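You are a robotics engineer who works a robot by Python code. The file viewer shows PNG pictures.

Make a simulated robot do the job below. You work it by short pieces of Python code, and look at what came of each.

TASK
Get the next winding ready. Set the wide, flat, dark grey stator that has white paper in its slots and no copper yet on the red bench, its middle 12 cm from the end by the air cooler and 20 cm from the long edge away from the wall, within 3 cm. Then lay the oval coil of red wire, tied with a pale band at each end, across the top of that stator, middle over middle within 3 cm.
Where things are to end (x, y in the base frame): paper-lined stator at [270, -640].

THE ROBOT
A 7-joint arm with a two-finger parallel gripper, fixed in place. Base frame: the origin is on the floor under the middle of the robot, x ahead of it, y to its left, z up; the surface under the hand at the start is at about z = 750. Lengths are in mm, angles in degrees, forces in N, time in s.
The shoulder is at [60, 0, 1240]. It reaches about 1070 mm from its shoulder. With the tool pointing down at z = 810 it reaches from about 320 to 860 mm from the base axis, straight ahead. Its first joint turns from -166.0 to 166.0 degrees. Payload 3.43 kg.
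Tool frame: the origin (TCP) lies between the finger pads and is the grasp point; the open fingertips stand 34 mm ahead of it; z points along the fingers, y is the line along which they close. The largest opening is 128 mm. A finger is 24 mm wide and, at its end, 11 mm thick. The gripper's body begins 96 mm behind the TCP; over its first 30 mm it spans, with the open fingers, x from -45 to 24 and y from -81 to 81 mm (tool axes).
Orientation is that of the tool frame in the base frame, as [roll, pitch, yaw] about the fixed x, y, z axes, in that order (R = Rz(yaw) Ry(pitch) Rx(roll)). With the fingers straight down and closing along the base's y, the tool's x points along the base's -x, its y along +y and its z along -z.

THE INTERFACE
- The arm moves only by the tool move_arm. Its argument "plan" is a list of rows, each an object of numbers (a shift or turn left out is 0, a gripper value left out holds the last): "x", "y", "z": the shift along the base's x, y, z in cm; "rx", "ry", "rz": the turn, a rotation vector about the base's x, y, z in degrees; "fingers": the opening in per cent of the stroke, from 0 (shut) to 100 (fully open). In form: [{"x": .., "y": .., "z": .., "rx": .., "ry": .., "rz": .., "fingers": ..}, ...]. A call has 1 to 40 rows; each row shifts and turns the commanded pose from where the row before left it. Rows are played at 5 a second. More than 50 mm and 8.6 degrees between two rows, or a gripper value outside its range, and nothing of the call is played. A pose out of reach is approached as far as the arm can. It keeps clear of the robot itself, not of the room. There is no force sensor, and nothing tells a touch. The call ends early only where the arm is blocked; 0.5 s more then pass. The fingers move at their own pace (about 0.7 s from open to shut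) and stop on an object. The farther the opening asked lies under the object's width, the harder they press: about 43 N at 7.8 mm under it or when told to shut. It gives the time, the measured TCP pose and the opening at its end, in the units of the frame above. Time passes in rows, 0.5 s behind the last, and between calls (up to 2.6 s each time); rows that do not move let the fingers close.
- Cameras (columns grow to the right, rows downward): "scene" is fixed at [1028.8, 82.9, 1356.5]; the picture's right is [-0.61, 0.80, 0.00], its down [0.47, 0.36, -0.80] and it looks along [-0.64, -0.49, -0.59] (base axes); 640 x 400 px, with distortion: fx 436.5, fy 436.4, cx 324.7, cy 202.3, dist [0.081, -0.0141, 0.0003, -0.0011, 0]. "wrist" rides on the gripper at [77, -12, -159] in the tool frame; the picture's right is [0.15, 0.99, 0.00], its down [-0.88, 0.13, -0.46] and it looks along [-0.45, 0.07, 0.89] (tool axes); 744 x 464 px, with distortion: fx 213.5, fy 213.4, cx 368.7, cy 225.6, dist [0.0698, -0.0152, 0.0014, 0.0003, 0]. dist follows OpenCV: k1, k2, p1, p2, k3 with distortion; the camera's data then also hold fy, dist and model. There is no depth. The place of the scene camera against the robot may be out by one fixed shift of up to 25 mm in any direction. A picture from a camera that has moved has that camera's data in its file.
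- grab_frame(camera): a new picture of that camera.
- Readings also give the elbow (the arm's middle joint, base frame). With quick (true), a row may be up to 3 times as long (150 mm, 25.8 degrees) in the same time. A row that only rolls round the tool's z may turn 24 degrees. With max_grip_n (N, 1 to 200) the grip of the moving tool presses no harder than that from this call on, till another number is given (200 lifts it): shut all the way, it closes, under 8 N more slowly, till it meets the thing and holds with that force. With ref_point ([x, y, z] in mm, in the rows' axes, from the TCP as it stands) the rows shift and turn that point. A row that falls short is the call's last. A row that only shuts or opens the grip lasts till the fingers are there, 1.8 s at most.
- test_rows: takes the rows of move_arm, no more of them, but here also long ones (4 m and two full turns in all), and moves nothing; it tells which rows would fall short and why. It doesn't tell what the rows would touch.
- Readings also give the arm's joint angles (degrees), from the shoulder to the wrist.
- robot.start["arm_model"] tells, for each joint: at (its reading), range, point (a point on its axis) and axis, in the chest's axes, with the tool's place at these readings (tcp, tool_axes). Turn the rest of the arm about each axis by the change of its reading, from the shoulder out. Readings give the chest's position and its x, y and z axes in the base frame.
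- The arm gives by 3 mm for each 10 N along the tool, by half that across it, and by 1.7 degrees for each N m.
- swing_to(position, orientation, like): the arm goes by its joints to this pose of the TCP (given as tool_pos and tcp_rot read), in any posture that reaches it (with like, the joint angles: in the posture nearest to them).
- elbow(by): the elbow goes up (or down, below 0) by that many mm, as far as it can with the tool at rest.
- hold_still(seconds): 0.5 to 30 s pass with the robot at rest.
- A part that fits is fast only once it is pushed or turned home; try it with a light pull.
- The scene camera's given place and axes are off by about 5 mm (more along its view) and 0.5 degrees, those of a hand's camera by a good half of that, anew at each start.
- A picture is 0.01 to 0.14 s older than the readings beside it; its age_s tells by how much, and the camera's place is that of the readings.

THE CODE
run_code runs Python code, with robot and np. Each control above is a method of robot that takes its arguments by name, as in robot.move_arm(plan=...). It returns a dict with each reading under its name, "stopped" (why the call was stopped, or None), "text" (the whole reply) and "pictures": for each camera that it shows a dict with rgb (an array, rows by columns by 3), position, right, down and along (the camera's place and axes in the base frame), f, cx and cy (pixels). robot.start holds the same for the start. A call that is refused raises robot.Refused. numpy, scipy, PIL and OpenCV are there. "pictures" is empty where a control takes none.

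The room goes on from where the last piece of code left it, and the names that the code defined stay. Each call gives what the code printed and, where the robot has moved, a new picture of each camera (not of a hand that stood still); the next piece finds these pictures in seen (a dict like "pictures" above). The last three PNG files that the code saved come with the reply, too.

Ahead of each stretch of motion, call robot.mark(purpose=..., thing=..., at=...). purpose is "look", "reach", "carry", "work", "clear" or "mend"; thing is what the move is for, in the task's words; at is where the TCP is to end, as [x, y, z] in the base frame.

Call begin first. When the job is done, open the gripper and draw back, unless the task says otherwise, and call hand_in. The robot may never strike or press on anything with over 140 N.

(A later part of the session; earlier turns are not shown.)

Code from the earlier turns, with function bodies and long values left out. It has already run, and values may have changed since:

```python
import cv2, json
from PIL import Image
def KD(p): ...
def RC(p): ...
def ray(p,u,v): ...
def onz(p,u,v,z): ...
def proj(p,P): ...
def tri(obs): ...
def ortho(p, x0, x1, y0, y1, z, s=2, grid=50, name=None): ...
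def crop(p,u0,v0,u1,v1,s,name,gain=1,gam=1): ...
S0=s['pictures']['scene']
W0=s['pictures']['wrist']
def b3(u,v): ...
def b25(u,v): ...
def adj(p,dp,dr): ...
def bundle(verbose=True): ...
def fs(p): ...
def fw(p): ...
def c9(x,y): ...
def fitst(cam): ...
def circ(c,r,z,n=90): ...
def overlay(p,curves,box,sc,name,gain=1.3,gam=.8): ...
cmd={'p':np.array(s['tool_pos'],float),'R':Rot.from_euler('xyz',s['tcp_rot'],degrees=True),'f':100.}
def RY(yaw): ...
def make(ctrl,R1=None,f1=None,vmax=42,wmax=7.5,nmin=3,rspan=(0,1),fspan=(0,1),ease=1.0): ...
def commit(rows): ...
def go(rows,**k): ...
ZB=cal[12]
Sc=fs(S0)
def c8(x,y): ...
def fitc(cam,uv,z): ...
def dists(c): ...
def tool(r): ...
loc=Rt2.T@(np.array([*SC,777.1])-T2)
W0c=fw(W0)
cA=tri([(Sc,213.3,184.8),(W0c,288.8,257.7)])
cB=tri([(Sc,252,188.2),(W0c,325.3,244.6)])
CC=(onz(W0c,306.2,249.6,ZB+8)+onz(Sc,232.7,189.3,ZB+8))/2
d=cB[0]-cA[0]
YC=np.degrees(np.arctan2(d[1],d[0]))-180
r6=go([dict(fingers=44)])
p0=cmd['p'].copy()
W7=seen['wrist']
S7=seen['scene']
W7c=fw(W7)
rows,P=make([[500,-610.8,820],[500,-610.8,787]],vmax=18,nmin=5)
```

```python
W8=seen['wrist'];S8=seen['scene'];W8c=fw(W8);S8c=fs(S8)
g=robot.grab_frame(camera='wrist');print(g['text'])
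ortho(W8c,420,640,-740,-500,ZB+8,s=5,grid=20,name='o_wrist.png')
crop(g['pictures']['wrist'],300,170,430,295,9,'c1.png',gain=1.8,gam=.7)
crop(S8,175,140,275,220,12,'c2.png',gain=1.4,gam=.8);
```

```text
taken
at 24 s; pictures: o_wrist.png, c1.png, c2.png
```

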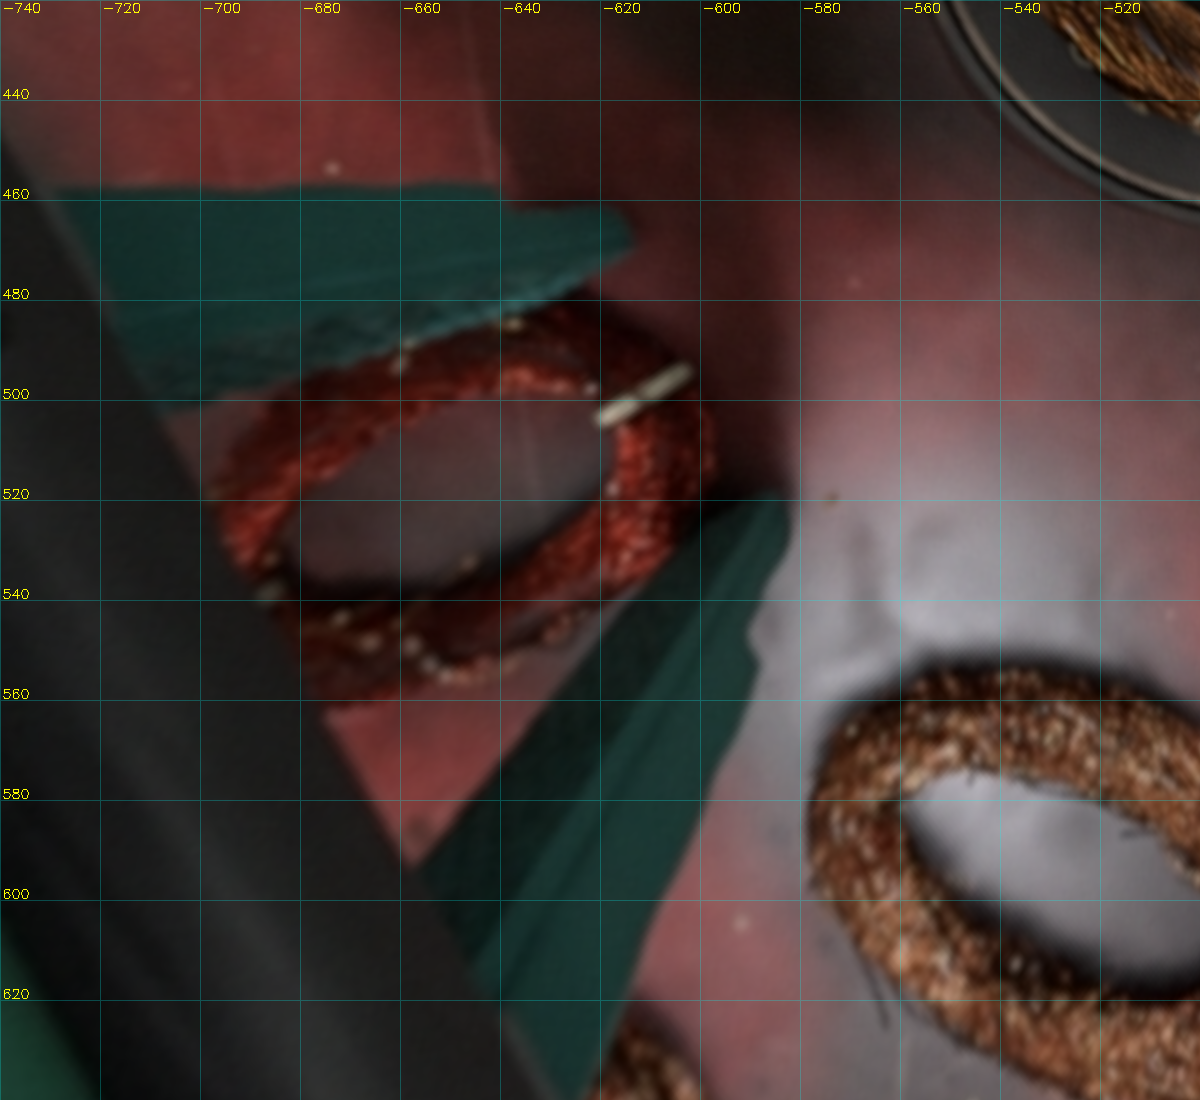

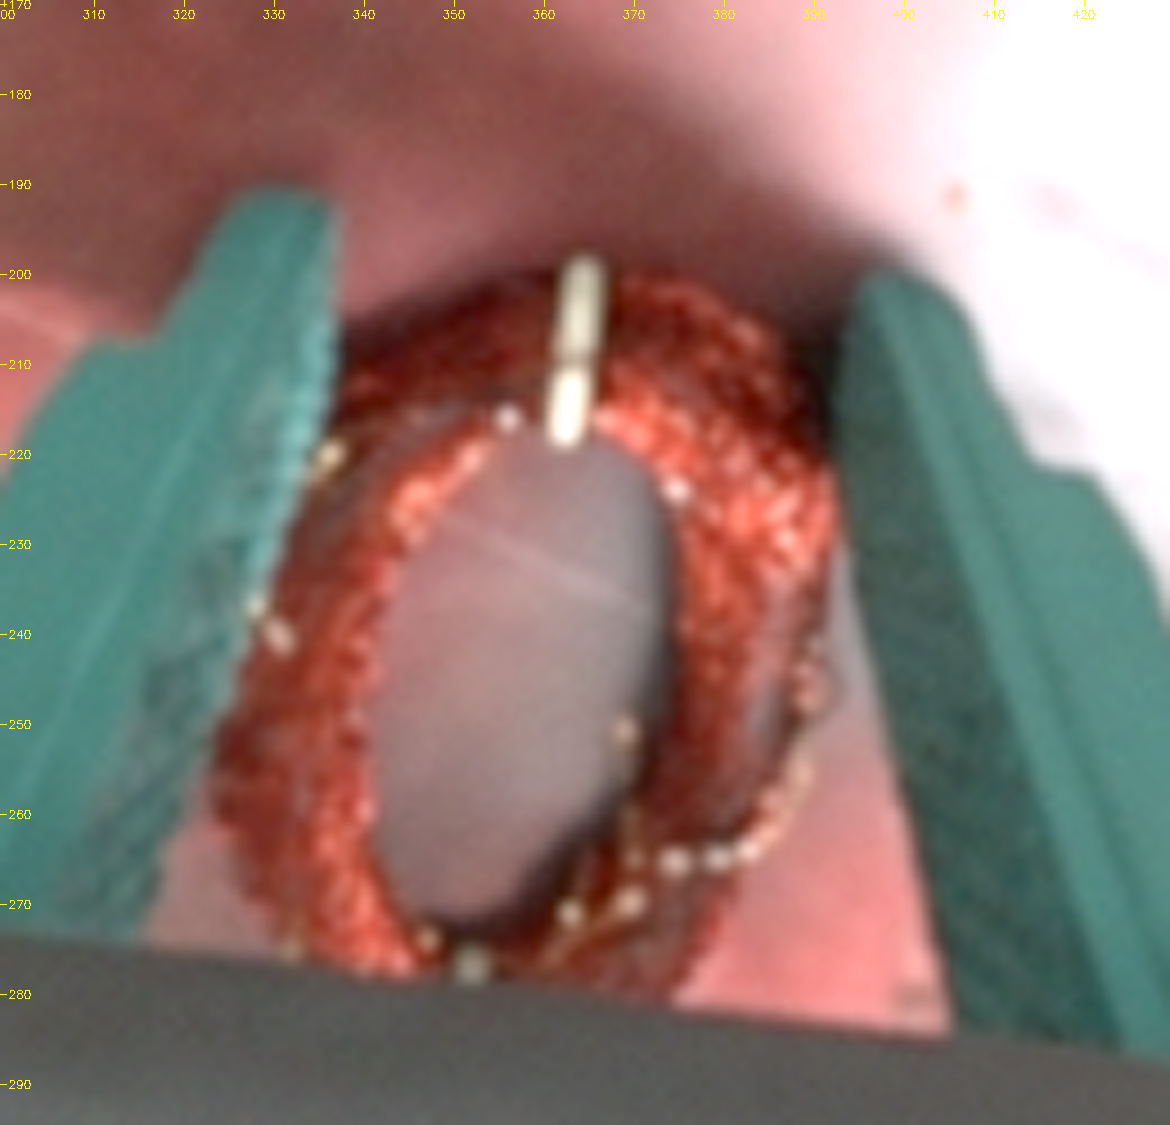

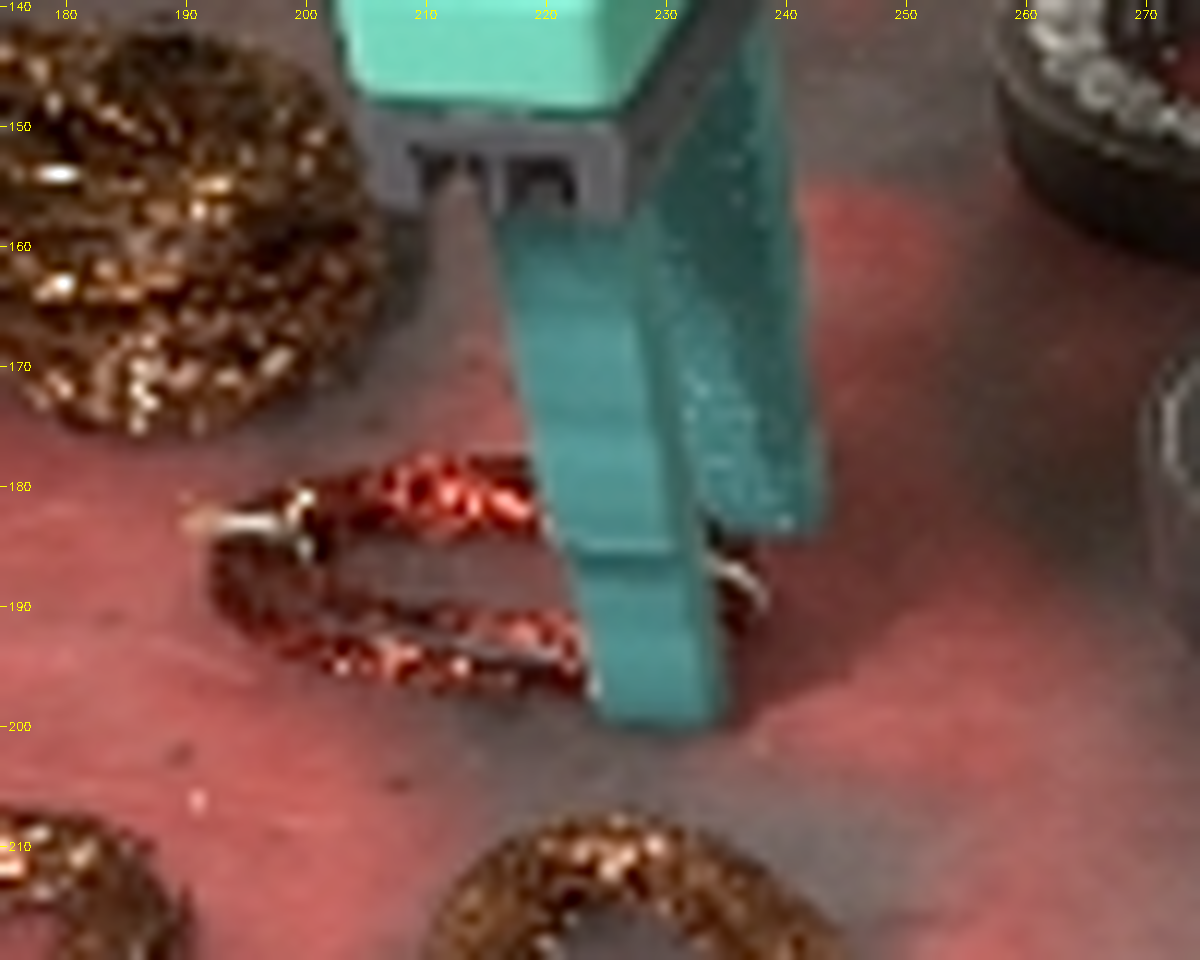

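```python
def ortho_r(p,c,ang,z,hl=80,hw=55,s=6):
    u=np.array([np.cos(np.radians(ang)),np.sin(np.radians(ang))]);w=np.array([-u[1],u[0]])
    A,B=np.meshgrid(np.arange(-hl,hl,1/s),np.arange(-hw,hw,1/s),indexing='ij')
    P=np.c_[c[0]+A.ravel()*u[0]+B.ravel()*w[0],c[1]+A.ravel()*u[1]+B.ravel()*w[1],np.full(A.size,z)]
    cc=(P-p['position'])@RC(p).T
    x=cc[:,0]/cc[:,2];y=cc[:,1]/cc[:,2];r2=x*x+y*y;k1,k2,p1,p2,k3=p['dist'];f=1+k1*r2+k2*r2*r2
    U=p['f']*(x*f+2*p1*x*y+p2*(r2+2*x*x))+p['cx']; V=p['fy']*(y*f+p1*(r2+2*y*y)+2*p2*x*y)+p['cy']
    im=cv2.remap(p['rgb'],U.reshape(A.shape).astype('f4'),V.reshape(A.shape).astype('f4'),cv2.INTER_CUBIC)
    im=np.clip(255*(im*1.5/255.)**.75,0,255).astype('uint8');ov=im.copy()
    for t in range(-200,201,10):
        cv2.line(ov,(0,int((t+hl)*s)),(9999,int((t+hl)*s)),(0,255,255) if t else (255,255,0),1)
        cv2.line(ov,(int((t+hw)*s),0),(int((t+hw)*s),9999),(0,255,255) if t else (255,255,0),1)
    return cv2.addWeighted(im,.7,ov,.3,0)
c_old=np.array([501,-611.]);uu=np.array([np.cos(np.radians(-60.3)),np.sin(np.radians(-60.3))]);c_new=c_old+42*uu
Image.fromarray(np.hstack([ortho_r(W7c,c_old,-60.3,ZB+7),ortho_r(W8c,c_new,-60.3,ZB+7)])).save('c1.png')
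Image.fromarray(np.hstack([ortho_r(Sc,c_old,-60.3,ZB+7),ortho_r(S8c,c_new,-60.3,ZB+7)])).save('c2.png')
print(c_new)
print(tri([(Sc,213.3,184.8),(W7c,360.5,224.5),(W0c,288.8,257.7)]),tri([(Sc,252,188.2),(W7c,371,150.5),(W0c,325.3,244.6)]))
print(tri([(S8c,234,186.5),(W8c,363.2,209)]))
# bench height from specks seen twice by the wrist camera
print(tri([(W7c,400.4,196.7),(W0c,0,0)][:1]+[(W8c,*proj(W8c,onz(W7c,400.4,196.7,ZB))[0])]))
print(tri([(W7c,399,175.5),(W8c,405.5,191.3)]))
```

```text
[ 521.80926407 -647.48252361]
(array([ 522.55408394, -651.9906682 ,  762.84874874]), [array([0.7, 0.5]), array([-0.9,  1. ]), array([0. , 0.4])]) (array([ 476.22913684, -570.22284584,  761.66447801]), [array([0.8, 0.6]), array([-0.8, -1. ]), array([-1. ,  0.9])])
(array([ 497.70805164, -609.82329687,  763.30637184]), [array([0.2, 0.1]), array([-0. ,  0.5])])
(array([ 542.92402578, -592.74582222,  748.91165077]), [array([ 0., -0.]), array([0., 0.])])
(array([ 524.87231486, -575.02568313,  742.10832108]), [array([-0.6,  0.3]), array([ 0.8, -0.4])])
at 24 s; pictures: c1.png, c2.png
```

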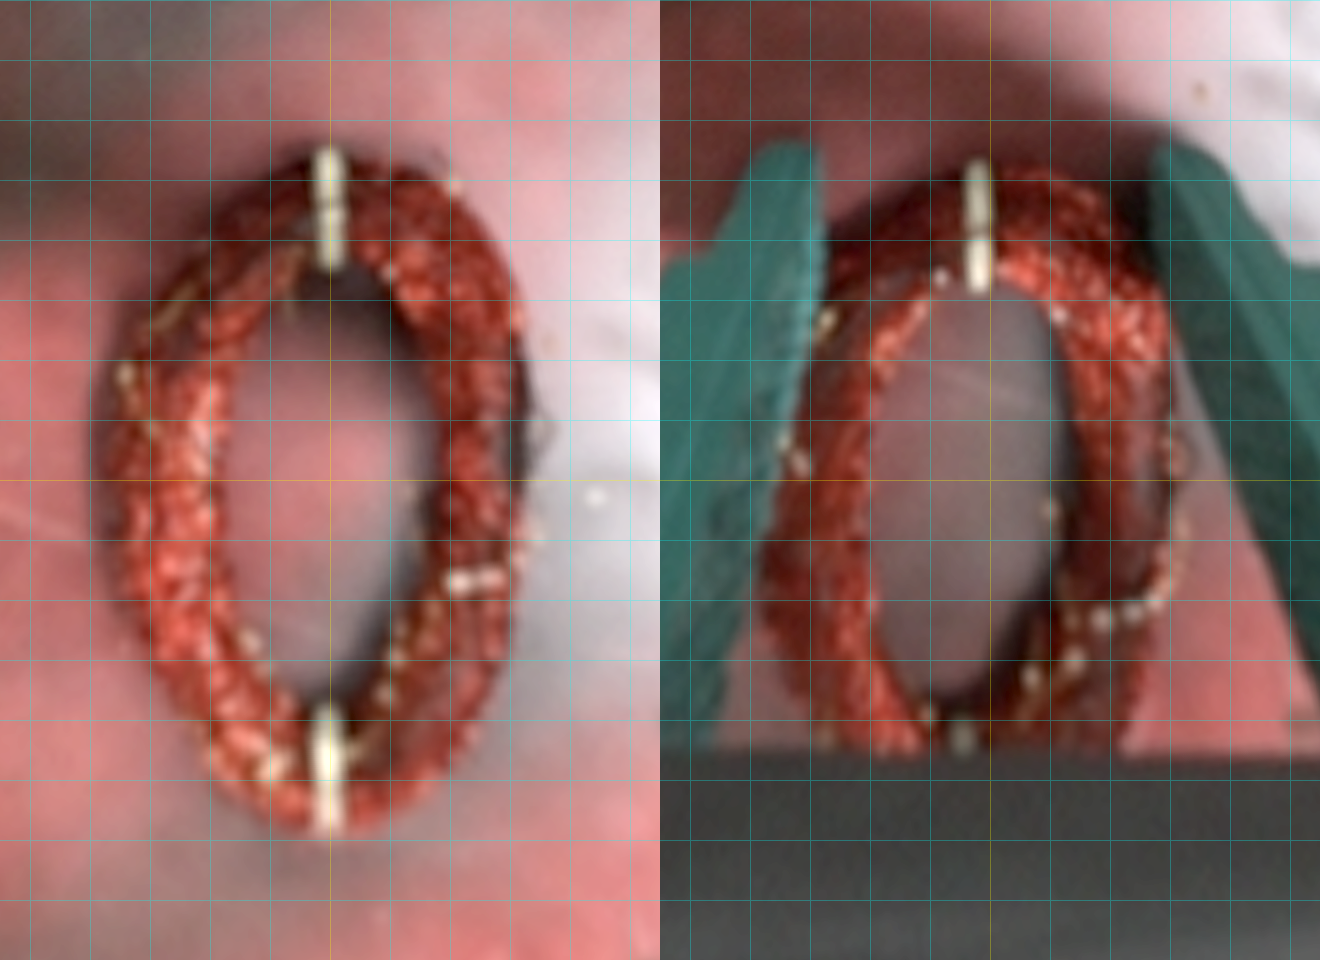

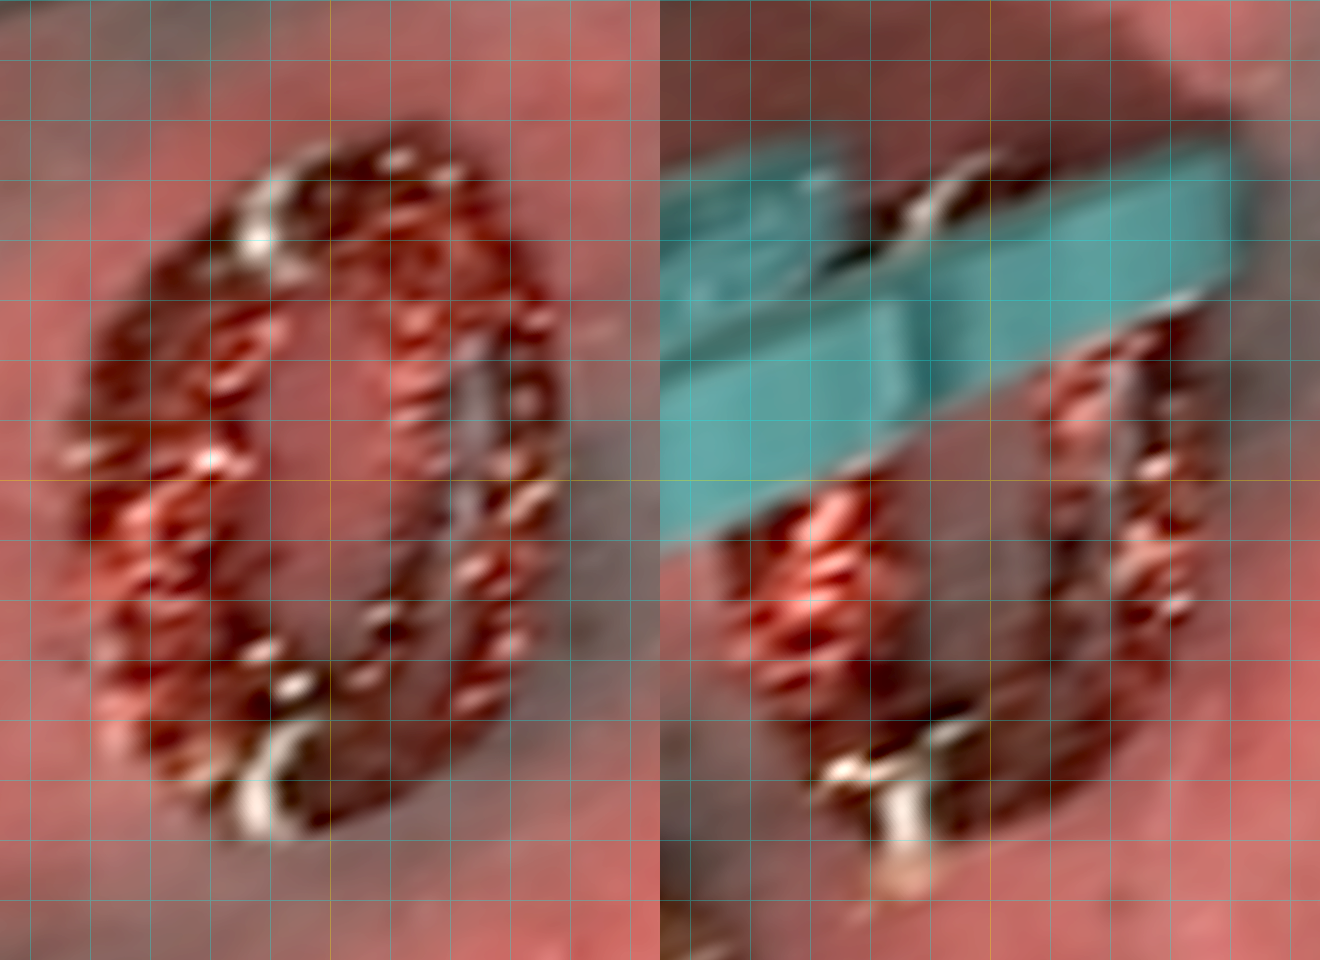

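```python
YC2=-61.5
uu=np.array([np.cos(np.radians(YC2)),np.sin(np.radians(YC2))]);ww=np.array([-uu[1],uu[0]])
u0=np.array([np.cos(np.radians(-60.3)),np.sin(np.radians(-60.3))]);w0=np.array([-u0[1],u0[0]])
cc2=c_new+1.0*u0-3.5*w0
GS=cc2-26*ww;print(cc2,GS)
robot.mark(purpose='mend',thing='oval coil of red wire',at=[float(GS[0]),float(GS[1]),785.5])
GSc=GS-[.9,-.4]
op=[dict(fingers=52)];cmd['f']=52
p0=cmd['p'].copy()
rows,P=make([p0+[0,0,35],[*GSc,835],[*GSc,812]],RY(YC2),31,vmax=18,nmin=5,fspan=(.35,.85))
print(P.round(),[round(r['fingers']) for r in rows])
r9=go(op+rows,max_grip_n=200)
```

```text
[ 519.26451244 -650.08526046] [ 496.41526751 -662.49138823]
[[ 500. -611.  787.]
 [ 500. -611.  791.]
 [ 500. -614.  801.]
 [ 499. -623.  814.]
 [ 498. -638.  822.]
 [ 496. -654.  823.]
 [ 496. -662.  816.]
 [ 496. -662.  812.]] [52, 52, 50, 41, 33, 31, 31]
time_s: 26.3
tool_pos: [496.0, -662.0, 812.5]
tcp_rot: [180.0, -0.2, 118.5]
opening: 39.3
joint angles: [42.2, 76.4, 87.4, 30.1, -80.9, -79.7, -11.3]
elbow: [345.2, -314.5, 1139.3]
joints allow a turn about the tool's z of: [180.0, -160.0]
chest position: [59.2, -0.5, 1240.9]
chest axes: [[1.0, 0.0, 0.0001], [0.0, 1.0, 0.0001], [-0.0001, -0.0001, 1.0]]
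stopped None cmd [ 495.5 -662.1  812. ] [180.    0.  118.5]
at 26 s; pictures: scene, wrist
```

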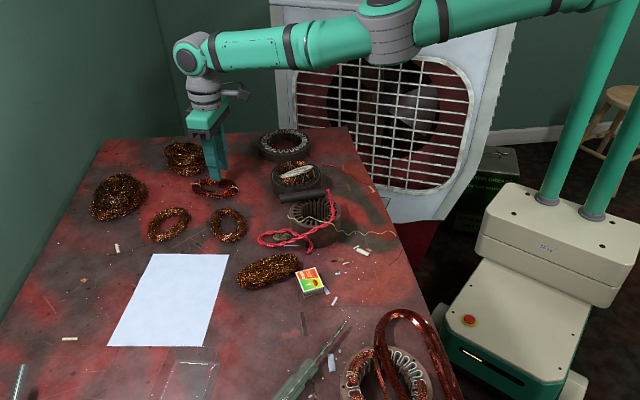

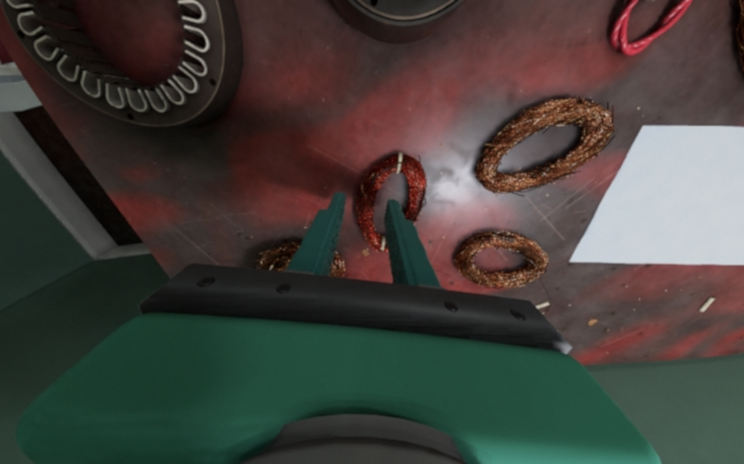

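```python
W9=seen['wrist'];W9c=fw(W9);T9,Rt9=tool(r9)
im=ortho_r(W9c,T9[:2],YC2,ZB+7,hl=75,hw=75,s=7)
for sy in(-1,1):
    y0,y1=sorted([sy*19.6,sy*30.6]);cv2.rectangle(im,(int((y0+75)*7),int(63*7)),(int((y1+75)*7),int(87*7)),(255,255,255),1)
Image.fromarray(im).save('c1.png')
```

```text
at 26 s; pictures: c1.png
```

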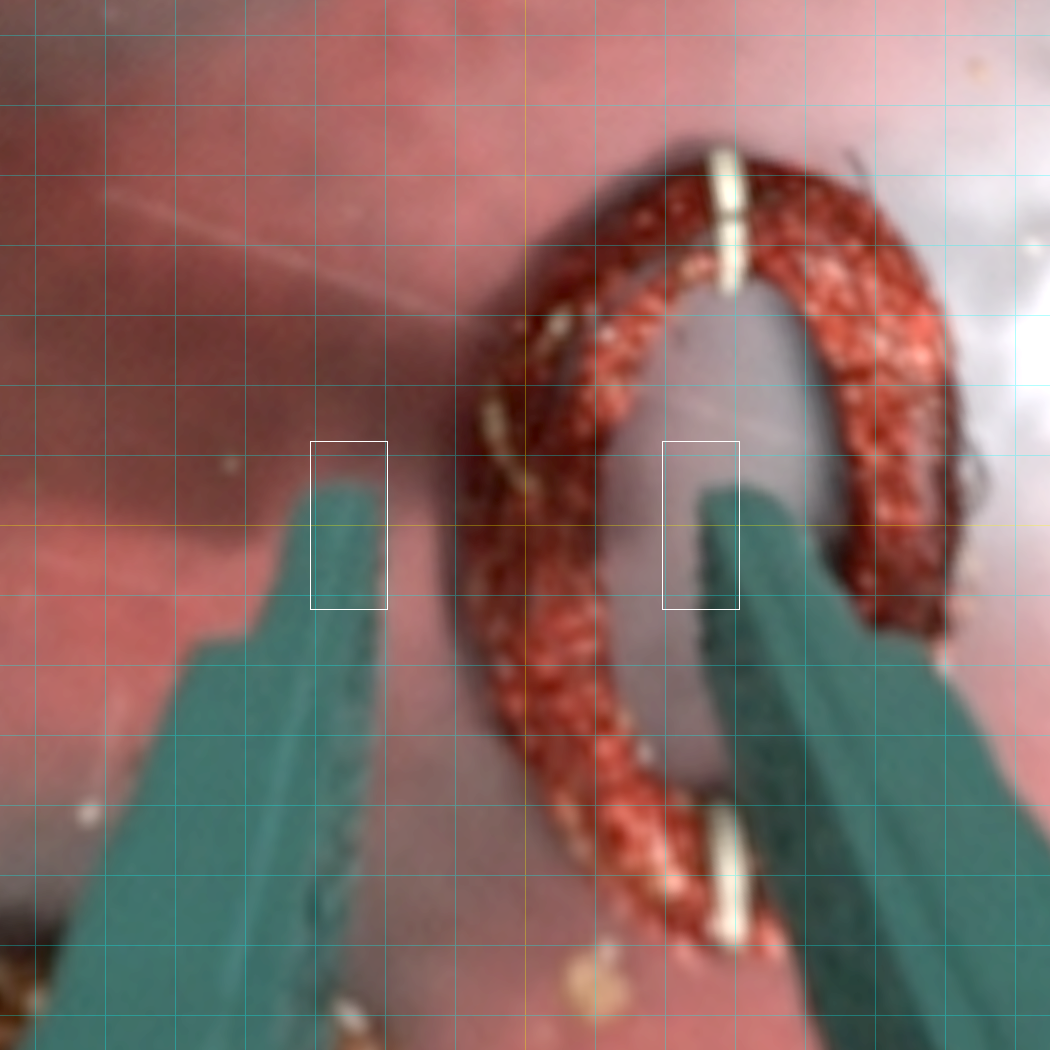

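```python
q=cmd['p'][:2]+2*uu+1.5*ww
robot.mark(purpose='mend',thing='oval coil of red wire',at=[float(q[0]),float(q[1]),785.5])
rows,P=make([[*q,800],[*q,785.3]],vmax=11,nmin=4)
print(P.round(1))
r10=go(rows+[dict(fingers=31),dict(fingers=9)])
```

```text
[[ 495.5 -662.1  812. ]
 [ 496.2 -662.4  808.1]
 [ 497.3 -662.9  798.7]
 [ 497.7 -663.1  789.2]
 [ 497.8 -663.1  785.3]]
time_s: 28.0
tool_pos: [497.5, -661.7, 785.3]
tcp_rot: [180.0, -0.2, 118.5]
opening: 18.9
joint angles: [46.5, 74.8, 86.1, 20.8, -80.9, -77.3, -6.2]
elbow: [320.8, -331.0, 1125.4]
joints allow a turn about the tool's z of: [180.0, -160.0]
chest position: [59.3, -0.5, 1240.9]
chest axes: [[1.0, 0.0, 0.0], [0.0, 1.0, 0.0001], [0.0, -0.0001, 1.0]]
stopped None cmd [ 497.8 -663.1  785.3] [180.    0.  118.5]
at 28 s; pictures: scene, wrist
```

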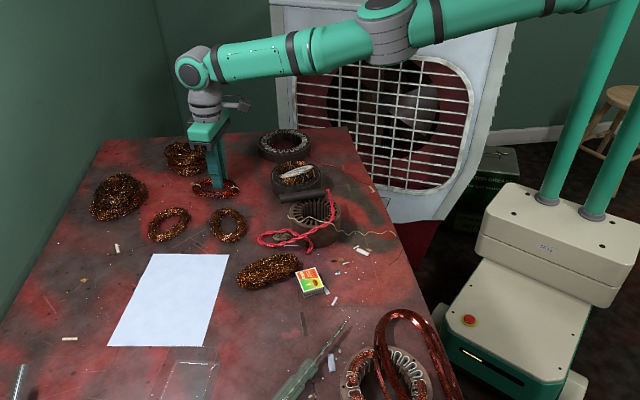

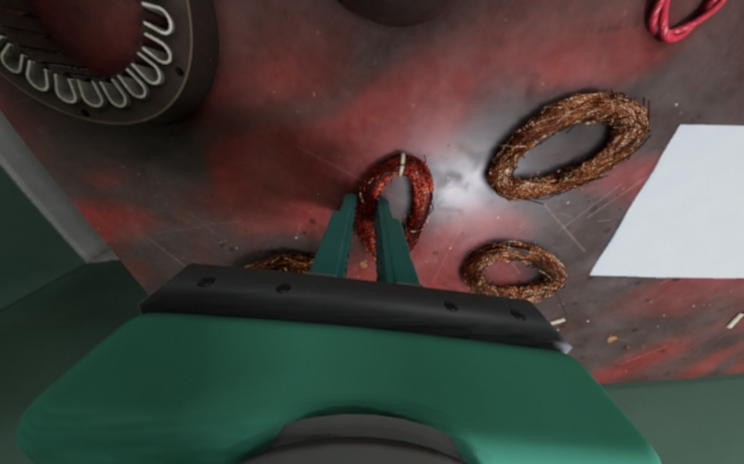

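```python
W10=seen['wrist'];W10c=fw(W10);T10,Rt10=tool(r10)
im=ortho_r(W10c,T10[:2],YC2,ZB+7,hl=75,hw=75,s=7)
t=np.linspace(0,2*np.pi,80)
for A_,B_ in((55.5,35),(37.5,17.5)):
    for x_,y_ in zip(A_*np.cos(t),26+B_*np.sin(t)): cv2.circle(im,(int((y_+75)*7),int((x_+75)*7)),1,(0,255,0),-1)
Image.fromarray(im).save('c1.png')
T5,Rt5=tool(r6);c5=T5+Rt5@loc;print('stator by grip',c5)
S10c=fs(seen['scene'])
overlay(S10c,[(circ(c5,72,777),(0,255,0)),(circ(c5,46.5,777),(0,255,255)),(circ(c5,72,ZB),(255,0,0))],(245,115,325,175),14,'c2.png')
```

```text
stator by grip [ 278.59234401 -648.7987441   778.20056704]
at 28 s; pictures: c1.png, c2.png
```

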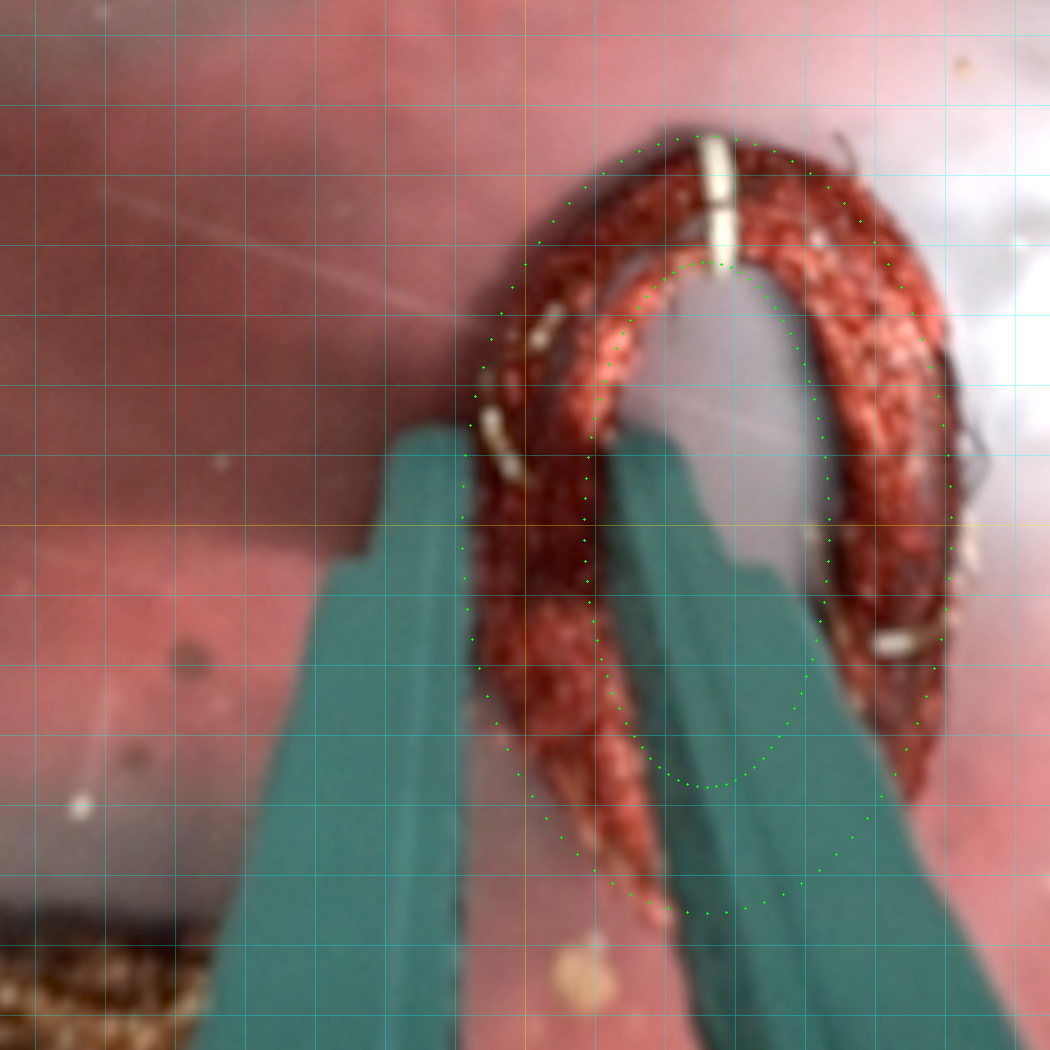

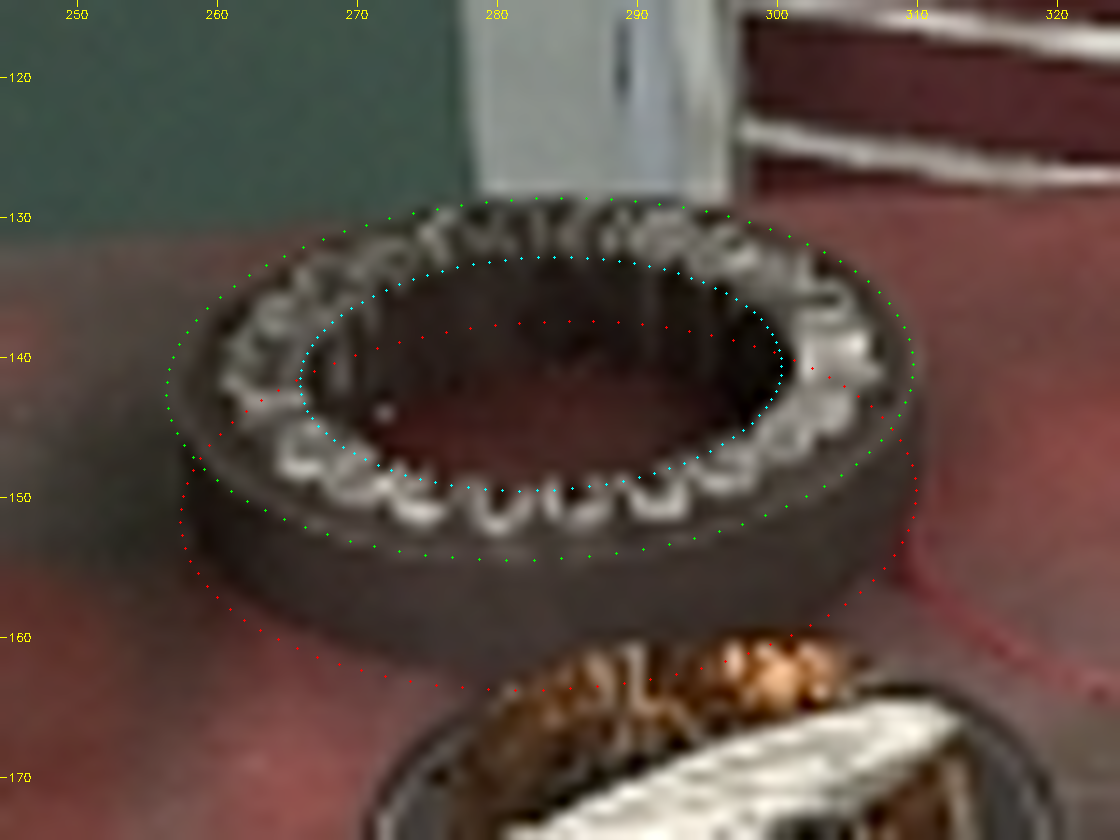

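```python
ST=np.array([279.3,-648.]);Q=ST-27*ww-1.2*uu
robot.mark(purpose='carry',thing='oval coil of red wire',at=[float(Q[0]),float(Q[1]),814.])
p0=cmd['p'].copy()
rows,P=make([p0+[0,0,60],p0+[-20,0,90],[Q[0]+20,Q[1],875],[*Q,860],[*Q,832]],vmax=32,ease=.9)
print(P.round())
r11=go(rows)
```

```text
[[ 498. -663.  785.]
 [ 498. -663.  792.]
 [ 495. -663.  811.]
 [ 479. -663.  834.]
 [ 452. -663.  850.]
 [ 421. -662.  858.]
 [ 390. -662.  863.]
 [ 358. -661.  865.]
 [ 327. -661.  864.]
 [ 295. -660.  861.]
 [ 268. -660.  853.]
 [ 256. -660.  839.]
 [ 255. -660.  832.]]
time_s: 30.9
tool_pos: [255.5, -659.3, 832.2]
tcp_rot: [180.0, -0.2, 118.5]
opening: 18.9
joint angles: [38.1, 76.0, 92.4, 73.5, -77.4, -83.9, -51.1]
elbow: [366.3, -291.5, 1131.5]
joints allow a turn about the tool's z of: [220.0, -120.0]
chest position: [59.2, -0.5, 1240.9]
chest axes: [[1.0, 0.0, 0.0001], [0.0, 1.0, 0.0001], [-0.0001, -0.0001, 1.0]]
stopped None cmd [ 255.  -659.8  832. ] [180.    0.  118.5]
at 31 s; pictures: scene, wrist
```

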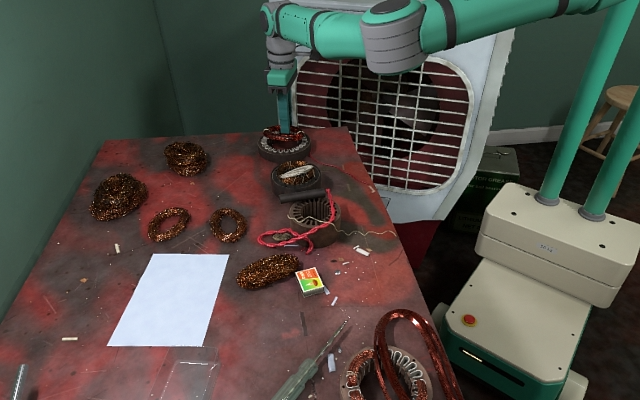

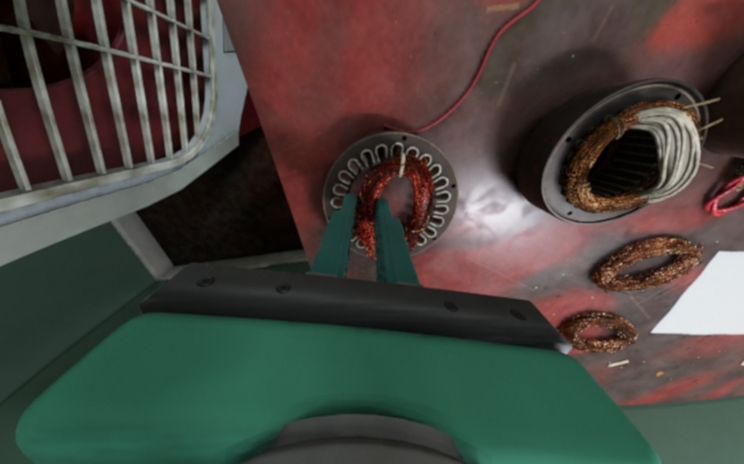

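```python
W11=seen['wrist'];W11c=fw(W11);T11,Rt11=tool(r11)
def marks(im,hl,hw,s,els):
    for (a0,b0,A_,B_) in els:
        for x_,y_ in zip(a0+A_*np.cos(t),b0+B_*np.sin(t)): cv2.circle(im,(int((y_+hw)*s),int((x_+hl)*s)),1,(0,255,0),-1)
    return im
ctr=T11[:2]+27*ww+1.2*uu;print(ctr)
a_=marks(ortho_r(W11c,ctr,YC2,777.1,hl=80,hw=80,s=6),80,80,6,[(0,0,72,72),(0,0,46.5,46.5),(0,0,67,67)])
b_=marks(ortho_r(W11c,ctr,YC2,ZB+7+T11[2]-T10[2],hl=80,hw=80,s=6),80,80,6,[(0,0,55.5,35),(0,0,37.5,17.5)])
Image.fromarray(np.hstack([a_,b_])).save('c1.png')
overlay(fs(seen['scene']),[],(245,105,325,175),14,'c2.png')
```

```text
[ 279.80065255 -647.47129401]
at 31 s; pictures: c1.png, c2.png
```

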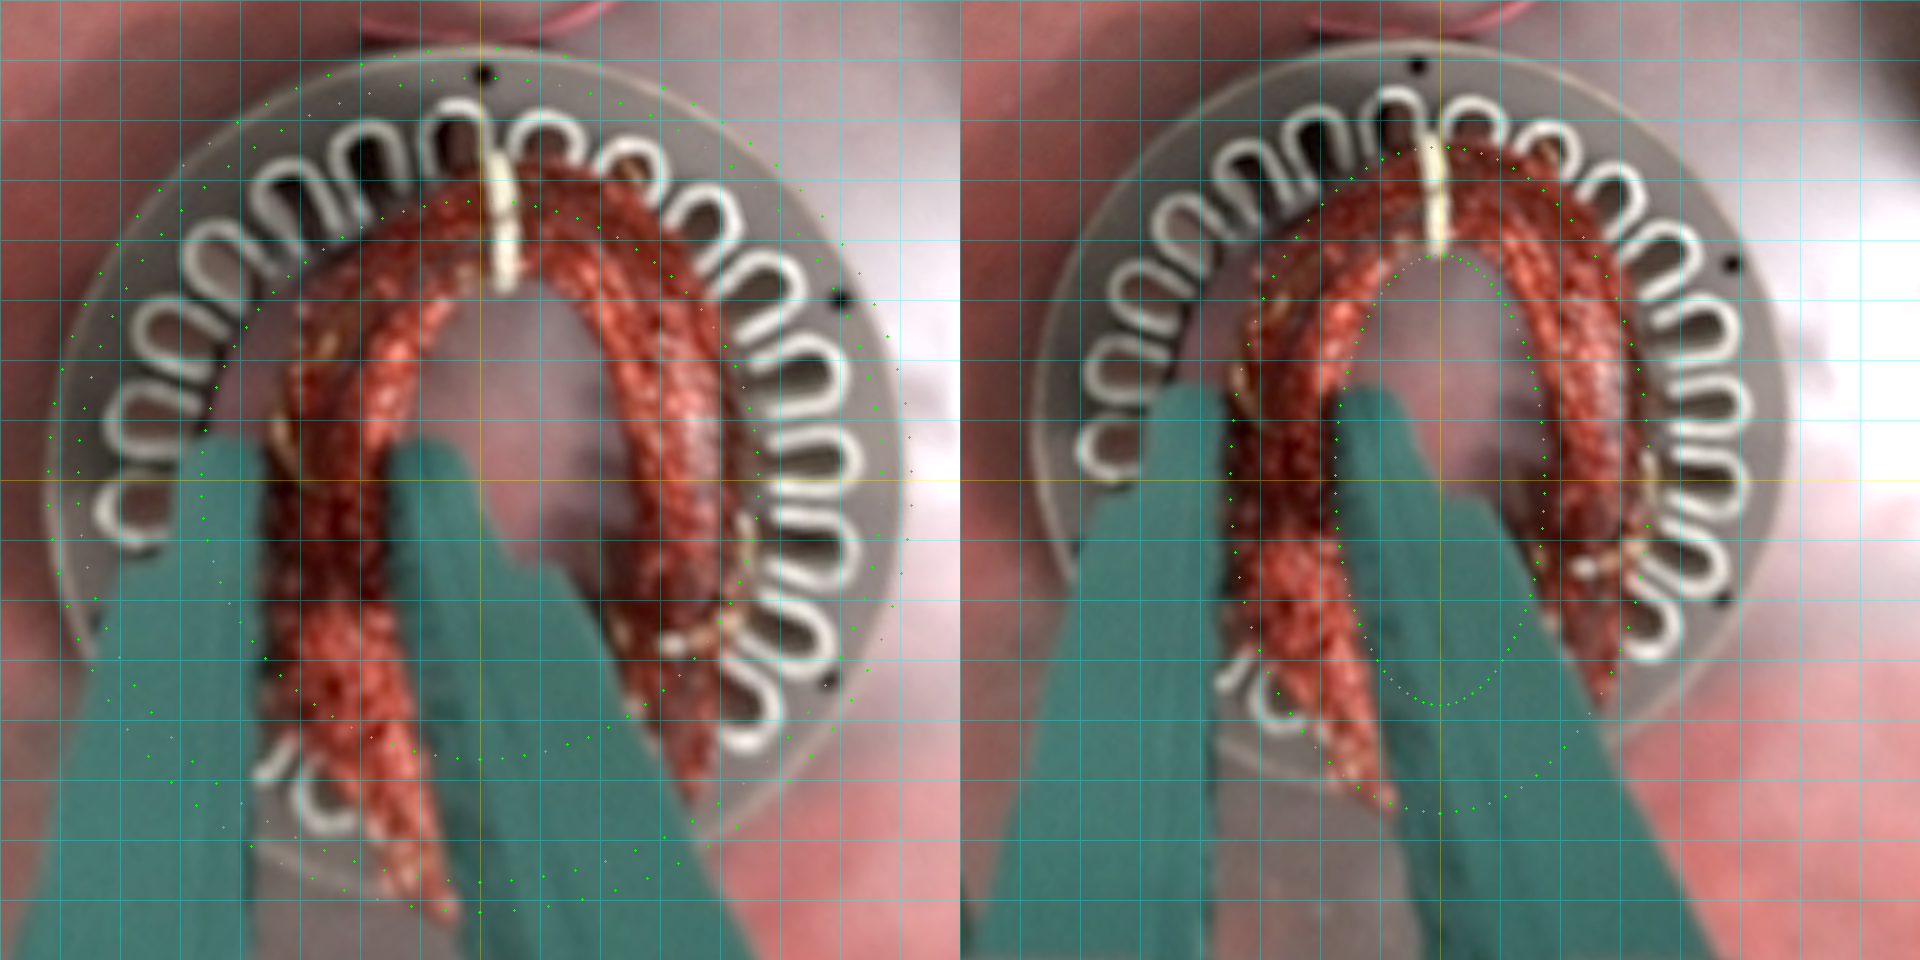

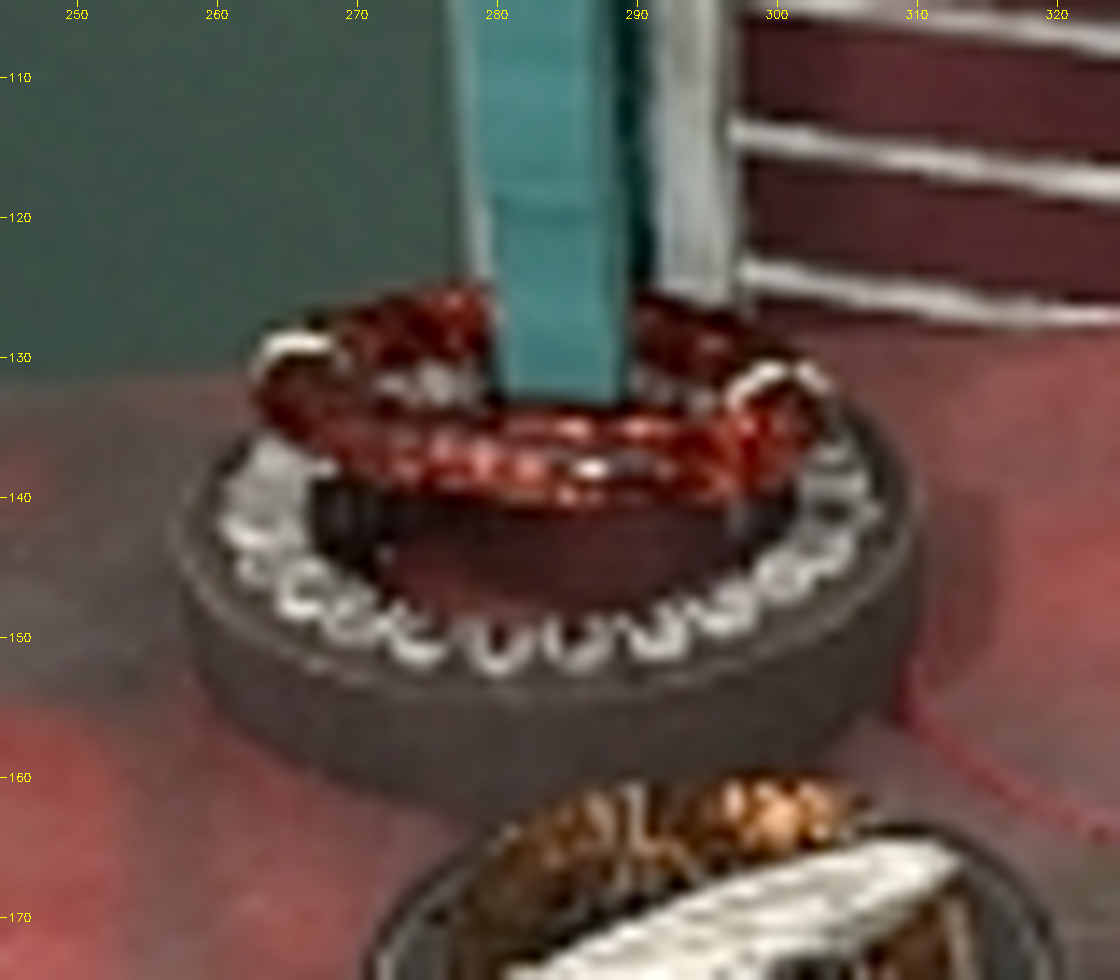

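```python
q=cmd['p'][:2]-0.6*ww-0.2*uu
rows,P=make([[*q,813.2]],vmax=7,nmin=4)
print(P.round(1))
r12=go(rows)
```

```text
[[ 255.  -659.8  832. ]
 [ 254.9 -659.8  829.2]
 [ 254.7 -659.9  822.6]
 [ 254.5 -659.9  816. ]
 [ 254.4 -659.9  813.2]]
time_s: 32.0
tool_pos: [255.5, -660.2, 815.6]
tcp_rot: [179.7, -0.3, 118.4]
opening: 18.9
joint angles: [38.7, 74.8, 92.8, 72.1, -76.3, -83.2, -50.5]
elbow: [361.8, -292.8, 1125.0]
joints allow a turn about the tool's z of: [220.0, -190.0]
chest position: [59.1, -0.3, 1241.0]
chest axes: [[1.0, 0.0, 0.0002], [0.0, 1.0, 0.0], [-0.0002, 0.0, 1.0]]
stopped None cmd [ 254.4 -659.9  813.2] [180.    0.  118.5]
at 32 s; pictures: scene, wrist
```

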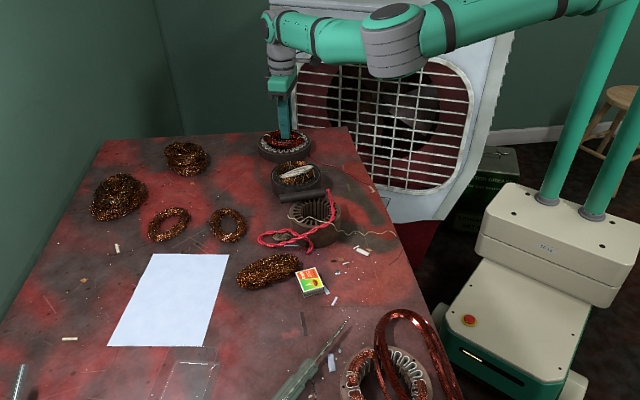

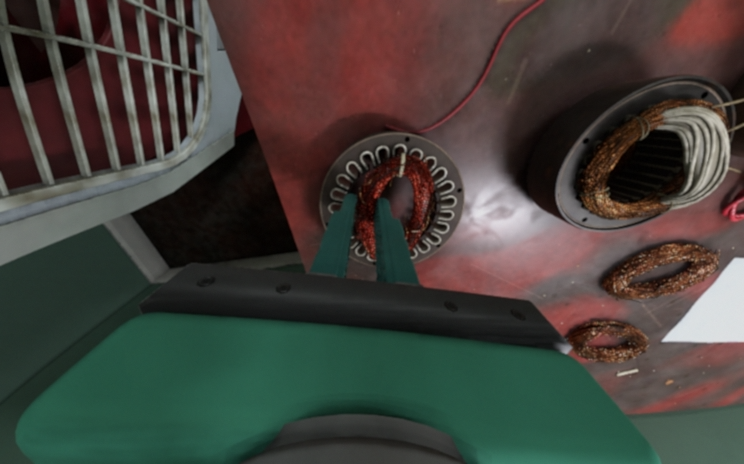

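```python
robot.mark(purpose='clear',thing='oval coil of red wire',at=[255.,-660.,960.])
r13=go([dict(z=.2),dict(fingers=27)])
```

```text
time_s: 32.7
tool_pos: [255.6, -660.1, 815.2]
tcp_rot: [-179.8, -0.1, 118.5]
opening: 34.9
joint angles: [38.4, 74.7, 92.6, 72.3, -76.4, -82.9, -50.4]
elbow: [364.7, -291.5, 1121.8]
joints allow a turn about the tool's z of: [220.0, -190.0]
chest position: [59.2, -0.5, 1240.9]
chest axes: [[1.0, 0.0, 0.0001], [0.0, 1.0, 0.0001], [-0.0001, -0.0001, 1.0]]
stopped None cmd [ 254.4 -659.9  815.2] [180.    0.  118.5]
at 33 s; pictures: scene, wrist
```

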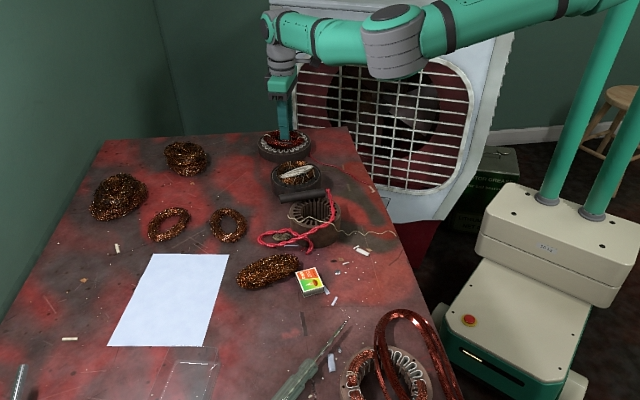

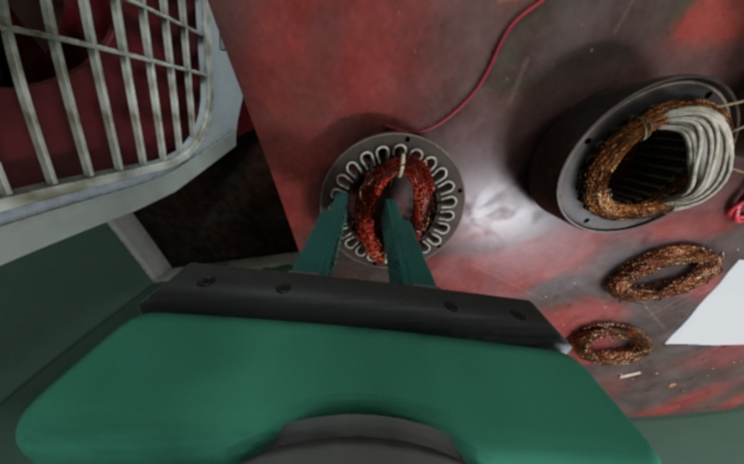

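```python
p0=cmd['p'].copy()
robot.mark(purpose='clear',thing='oval coil of red wire',at=[float(p0[0]+15),float(p0[1]+8),950.])
rows,P=make([p0+[0,0,60],p0+[0,0,100],p0+[15,8,135]],None,100,vmax=30,fspan=(.4,1),ease=.9)
print(P.round(),[round(r['fingers']) for r in rows])
r14=go(rows)
```

```text
[[ 254. -660.  815.]
 [ 254. -660.  821.]
 [ 254. -660.  836.]
 [ 255. -660.  859.]
 [ 256. -659.  884.]
 [ 258. -658.  909.]
 [ 263. -656.  931.]
 [ 267. -653.  945.]
 [ 269. -652.  950.]] [27, 27, 27, 39, 62, 81, 95, 100]
time_s: 34.7
tool_pos: [269.0, -652.1, 951.4]
tcp_rot: [179.9, 0.1, 118.6]
opening: 128.2
joint angles: [35.3, 83.8, 87.1, 79.0, -83.2, -91.6, -52.6]
elbow: [389.0, -285.0, 1196.2]
joints allow a turn about the tool's z of: [220.0, -120.0]
chest position: [59.2, -0.5, 1240.9]
chest axes: [[1.0, 0.0, 0.0001], [0.0, 1.0, 0.0001], [-0.0001, -0.0001, 1.0]]
stopped None cmd [ 269.4 -651.9  950.2] [180.    0.  118.5]
at 35 s; pictures: scene, wrist
```

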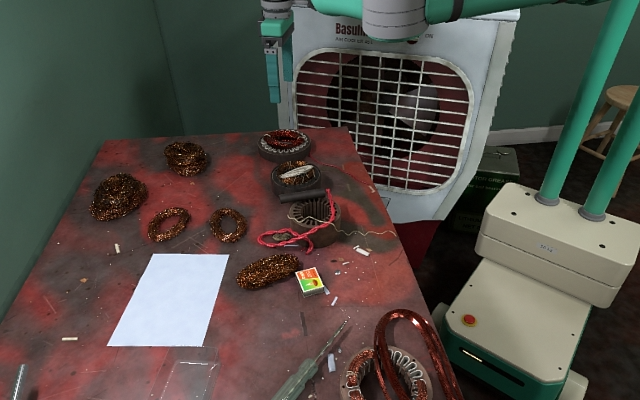

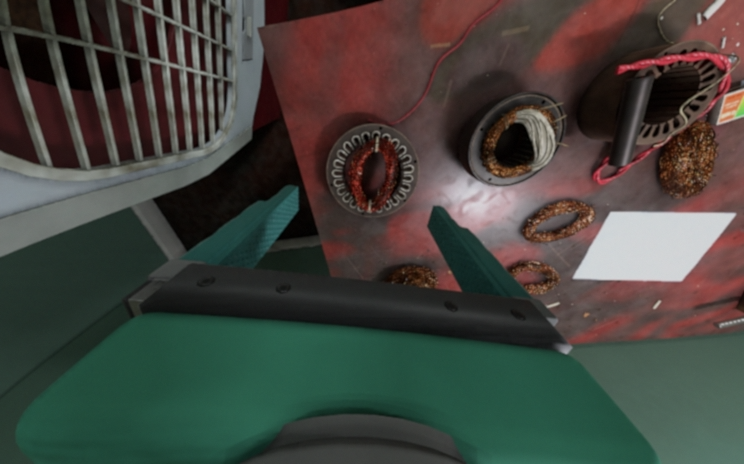

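```python
We=fw(robot.grab_frame(camera='wrist')['pictures']['wrist']);Se=robot.grab_frame(camera='scene')['pictures']['scene']
c=np.array([279.,-648.])
a_=marks(ortho_r(We,c,YC2,777.1,hl=80,hw=80,s=5),80,80,5,[(0,0,72,72)])
b_=marks(ortho_r(We,c,YC2,786.5,hl=80,hw=80,s=5),80,80,5,[(0,0,55.5,35),(0,0,37.5,17.5)])
Image.fromarray(np.hstack([a_,b_])).save('c1.png')
print('corner',onz(We,258.5,28,ZB).round(1),'from end / long edge',dists(c),'from given',np.hypot(*(c-[270,-640])).round(1))
crop(Se,245,110,325,175,12,'c2.png',gain=1.3,gam=.8)
d=np.abs(cv2.GaussianBlur(Se['rgb'],(3,3),0).astype(int)-cv2.GaussianBlur(S0['rgb'],(3,3),0)).max(2)
Image.fromarray(np.clip(d*4,0,255).astype('uint8')).resize((1280,800)).save('c3.png')
```

```text
corner [  61.9 -593.4  748.9] from end / long edge (np.float64(119.4), np.float64(199.5)) from given 12.0
at 35 s; pictures: c1.png, c2.png, c3.png
```

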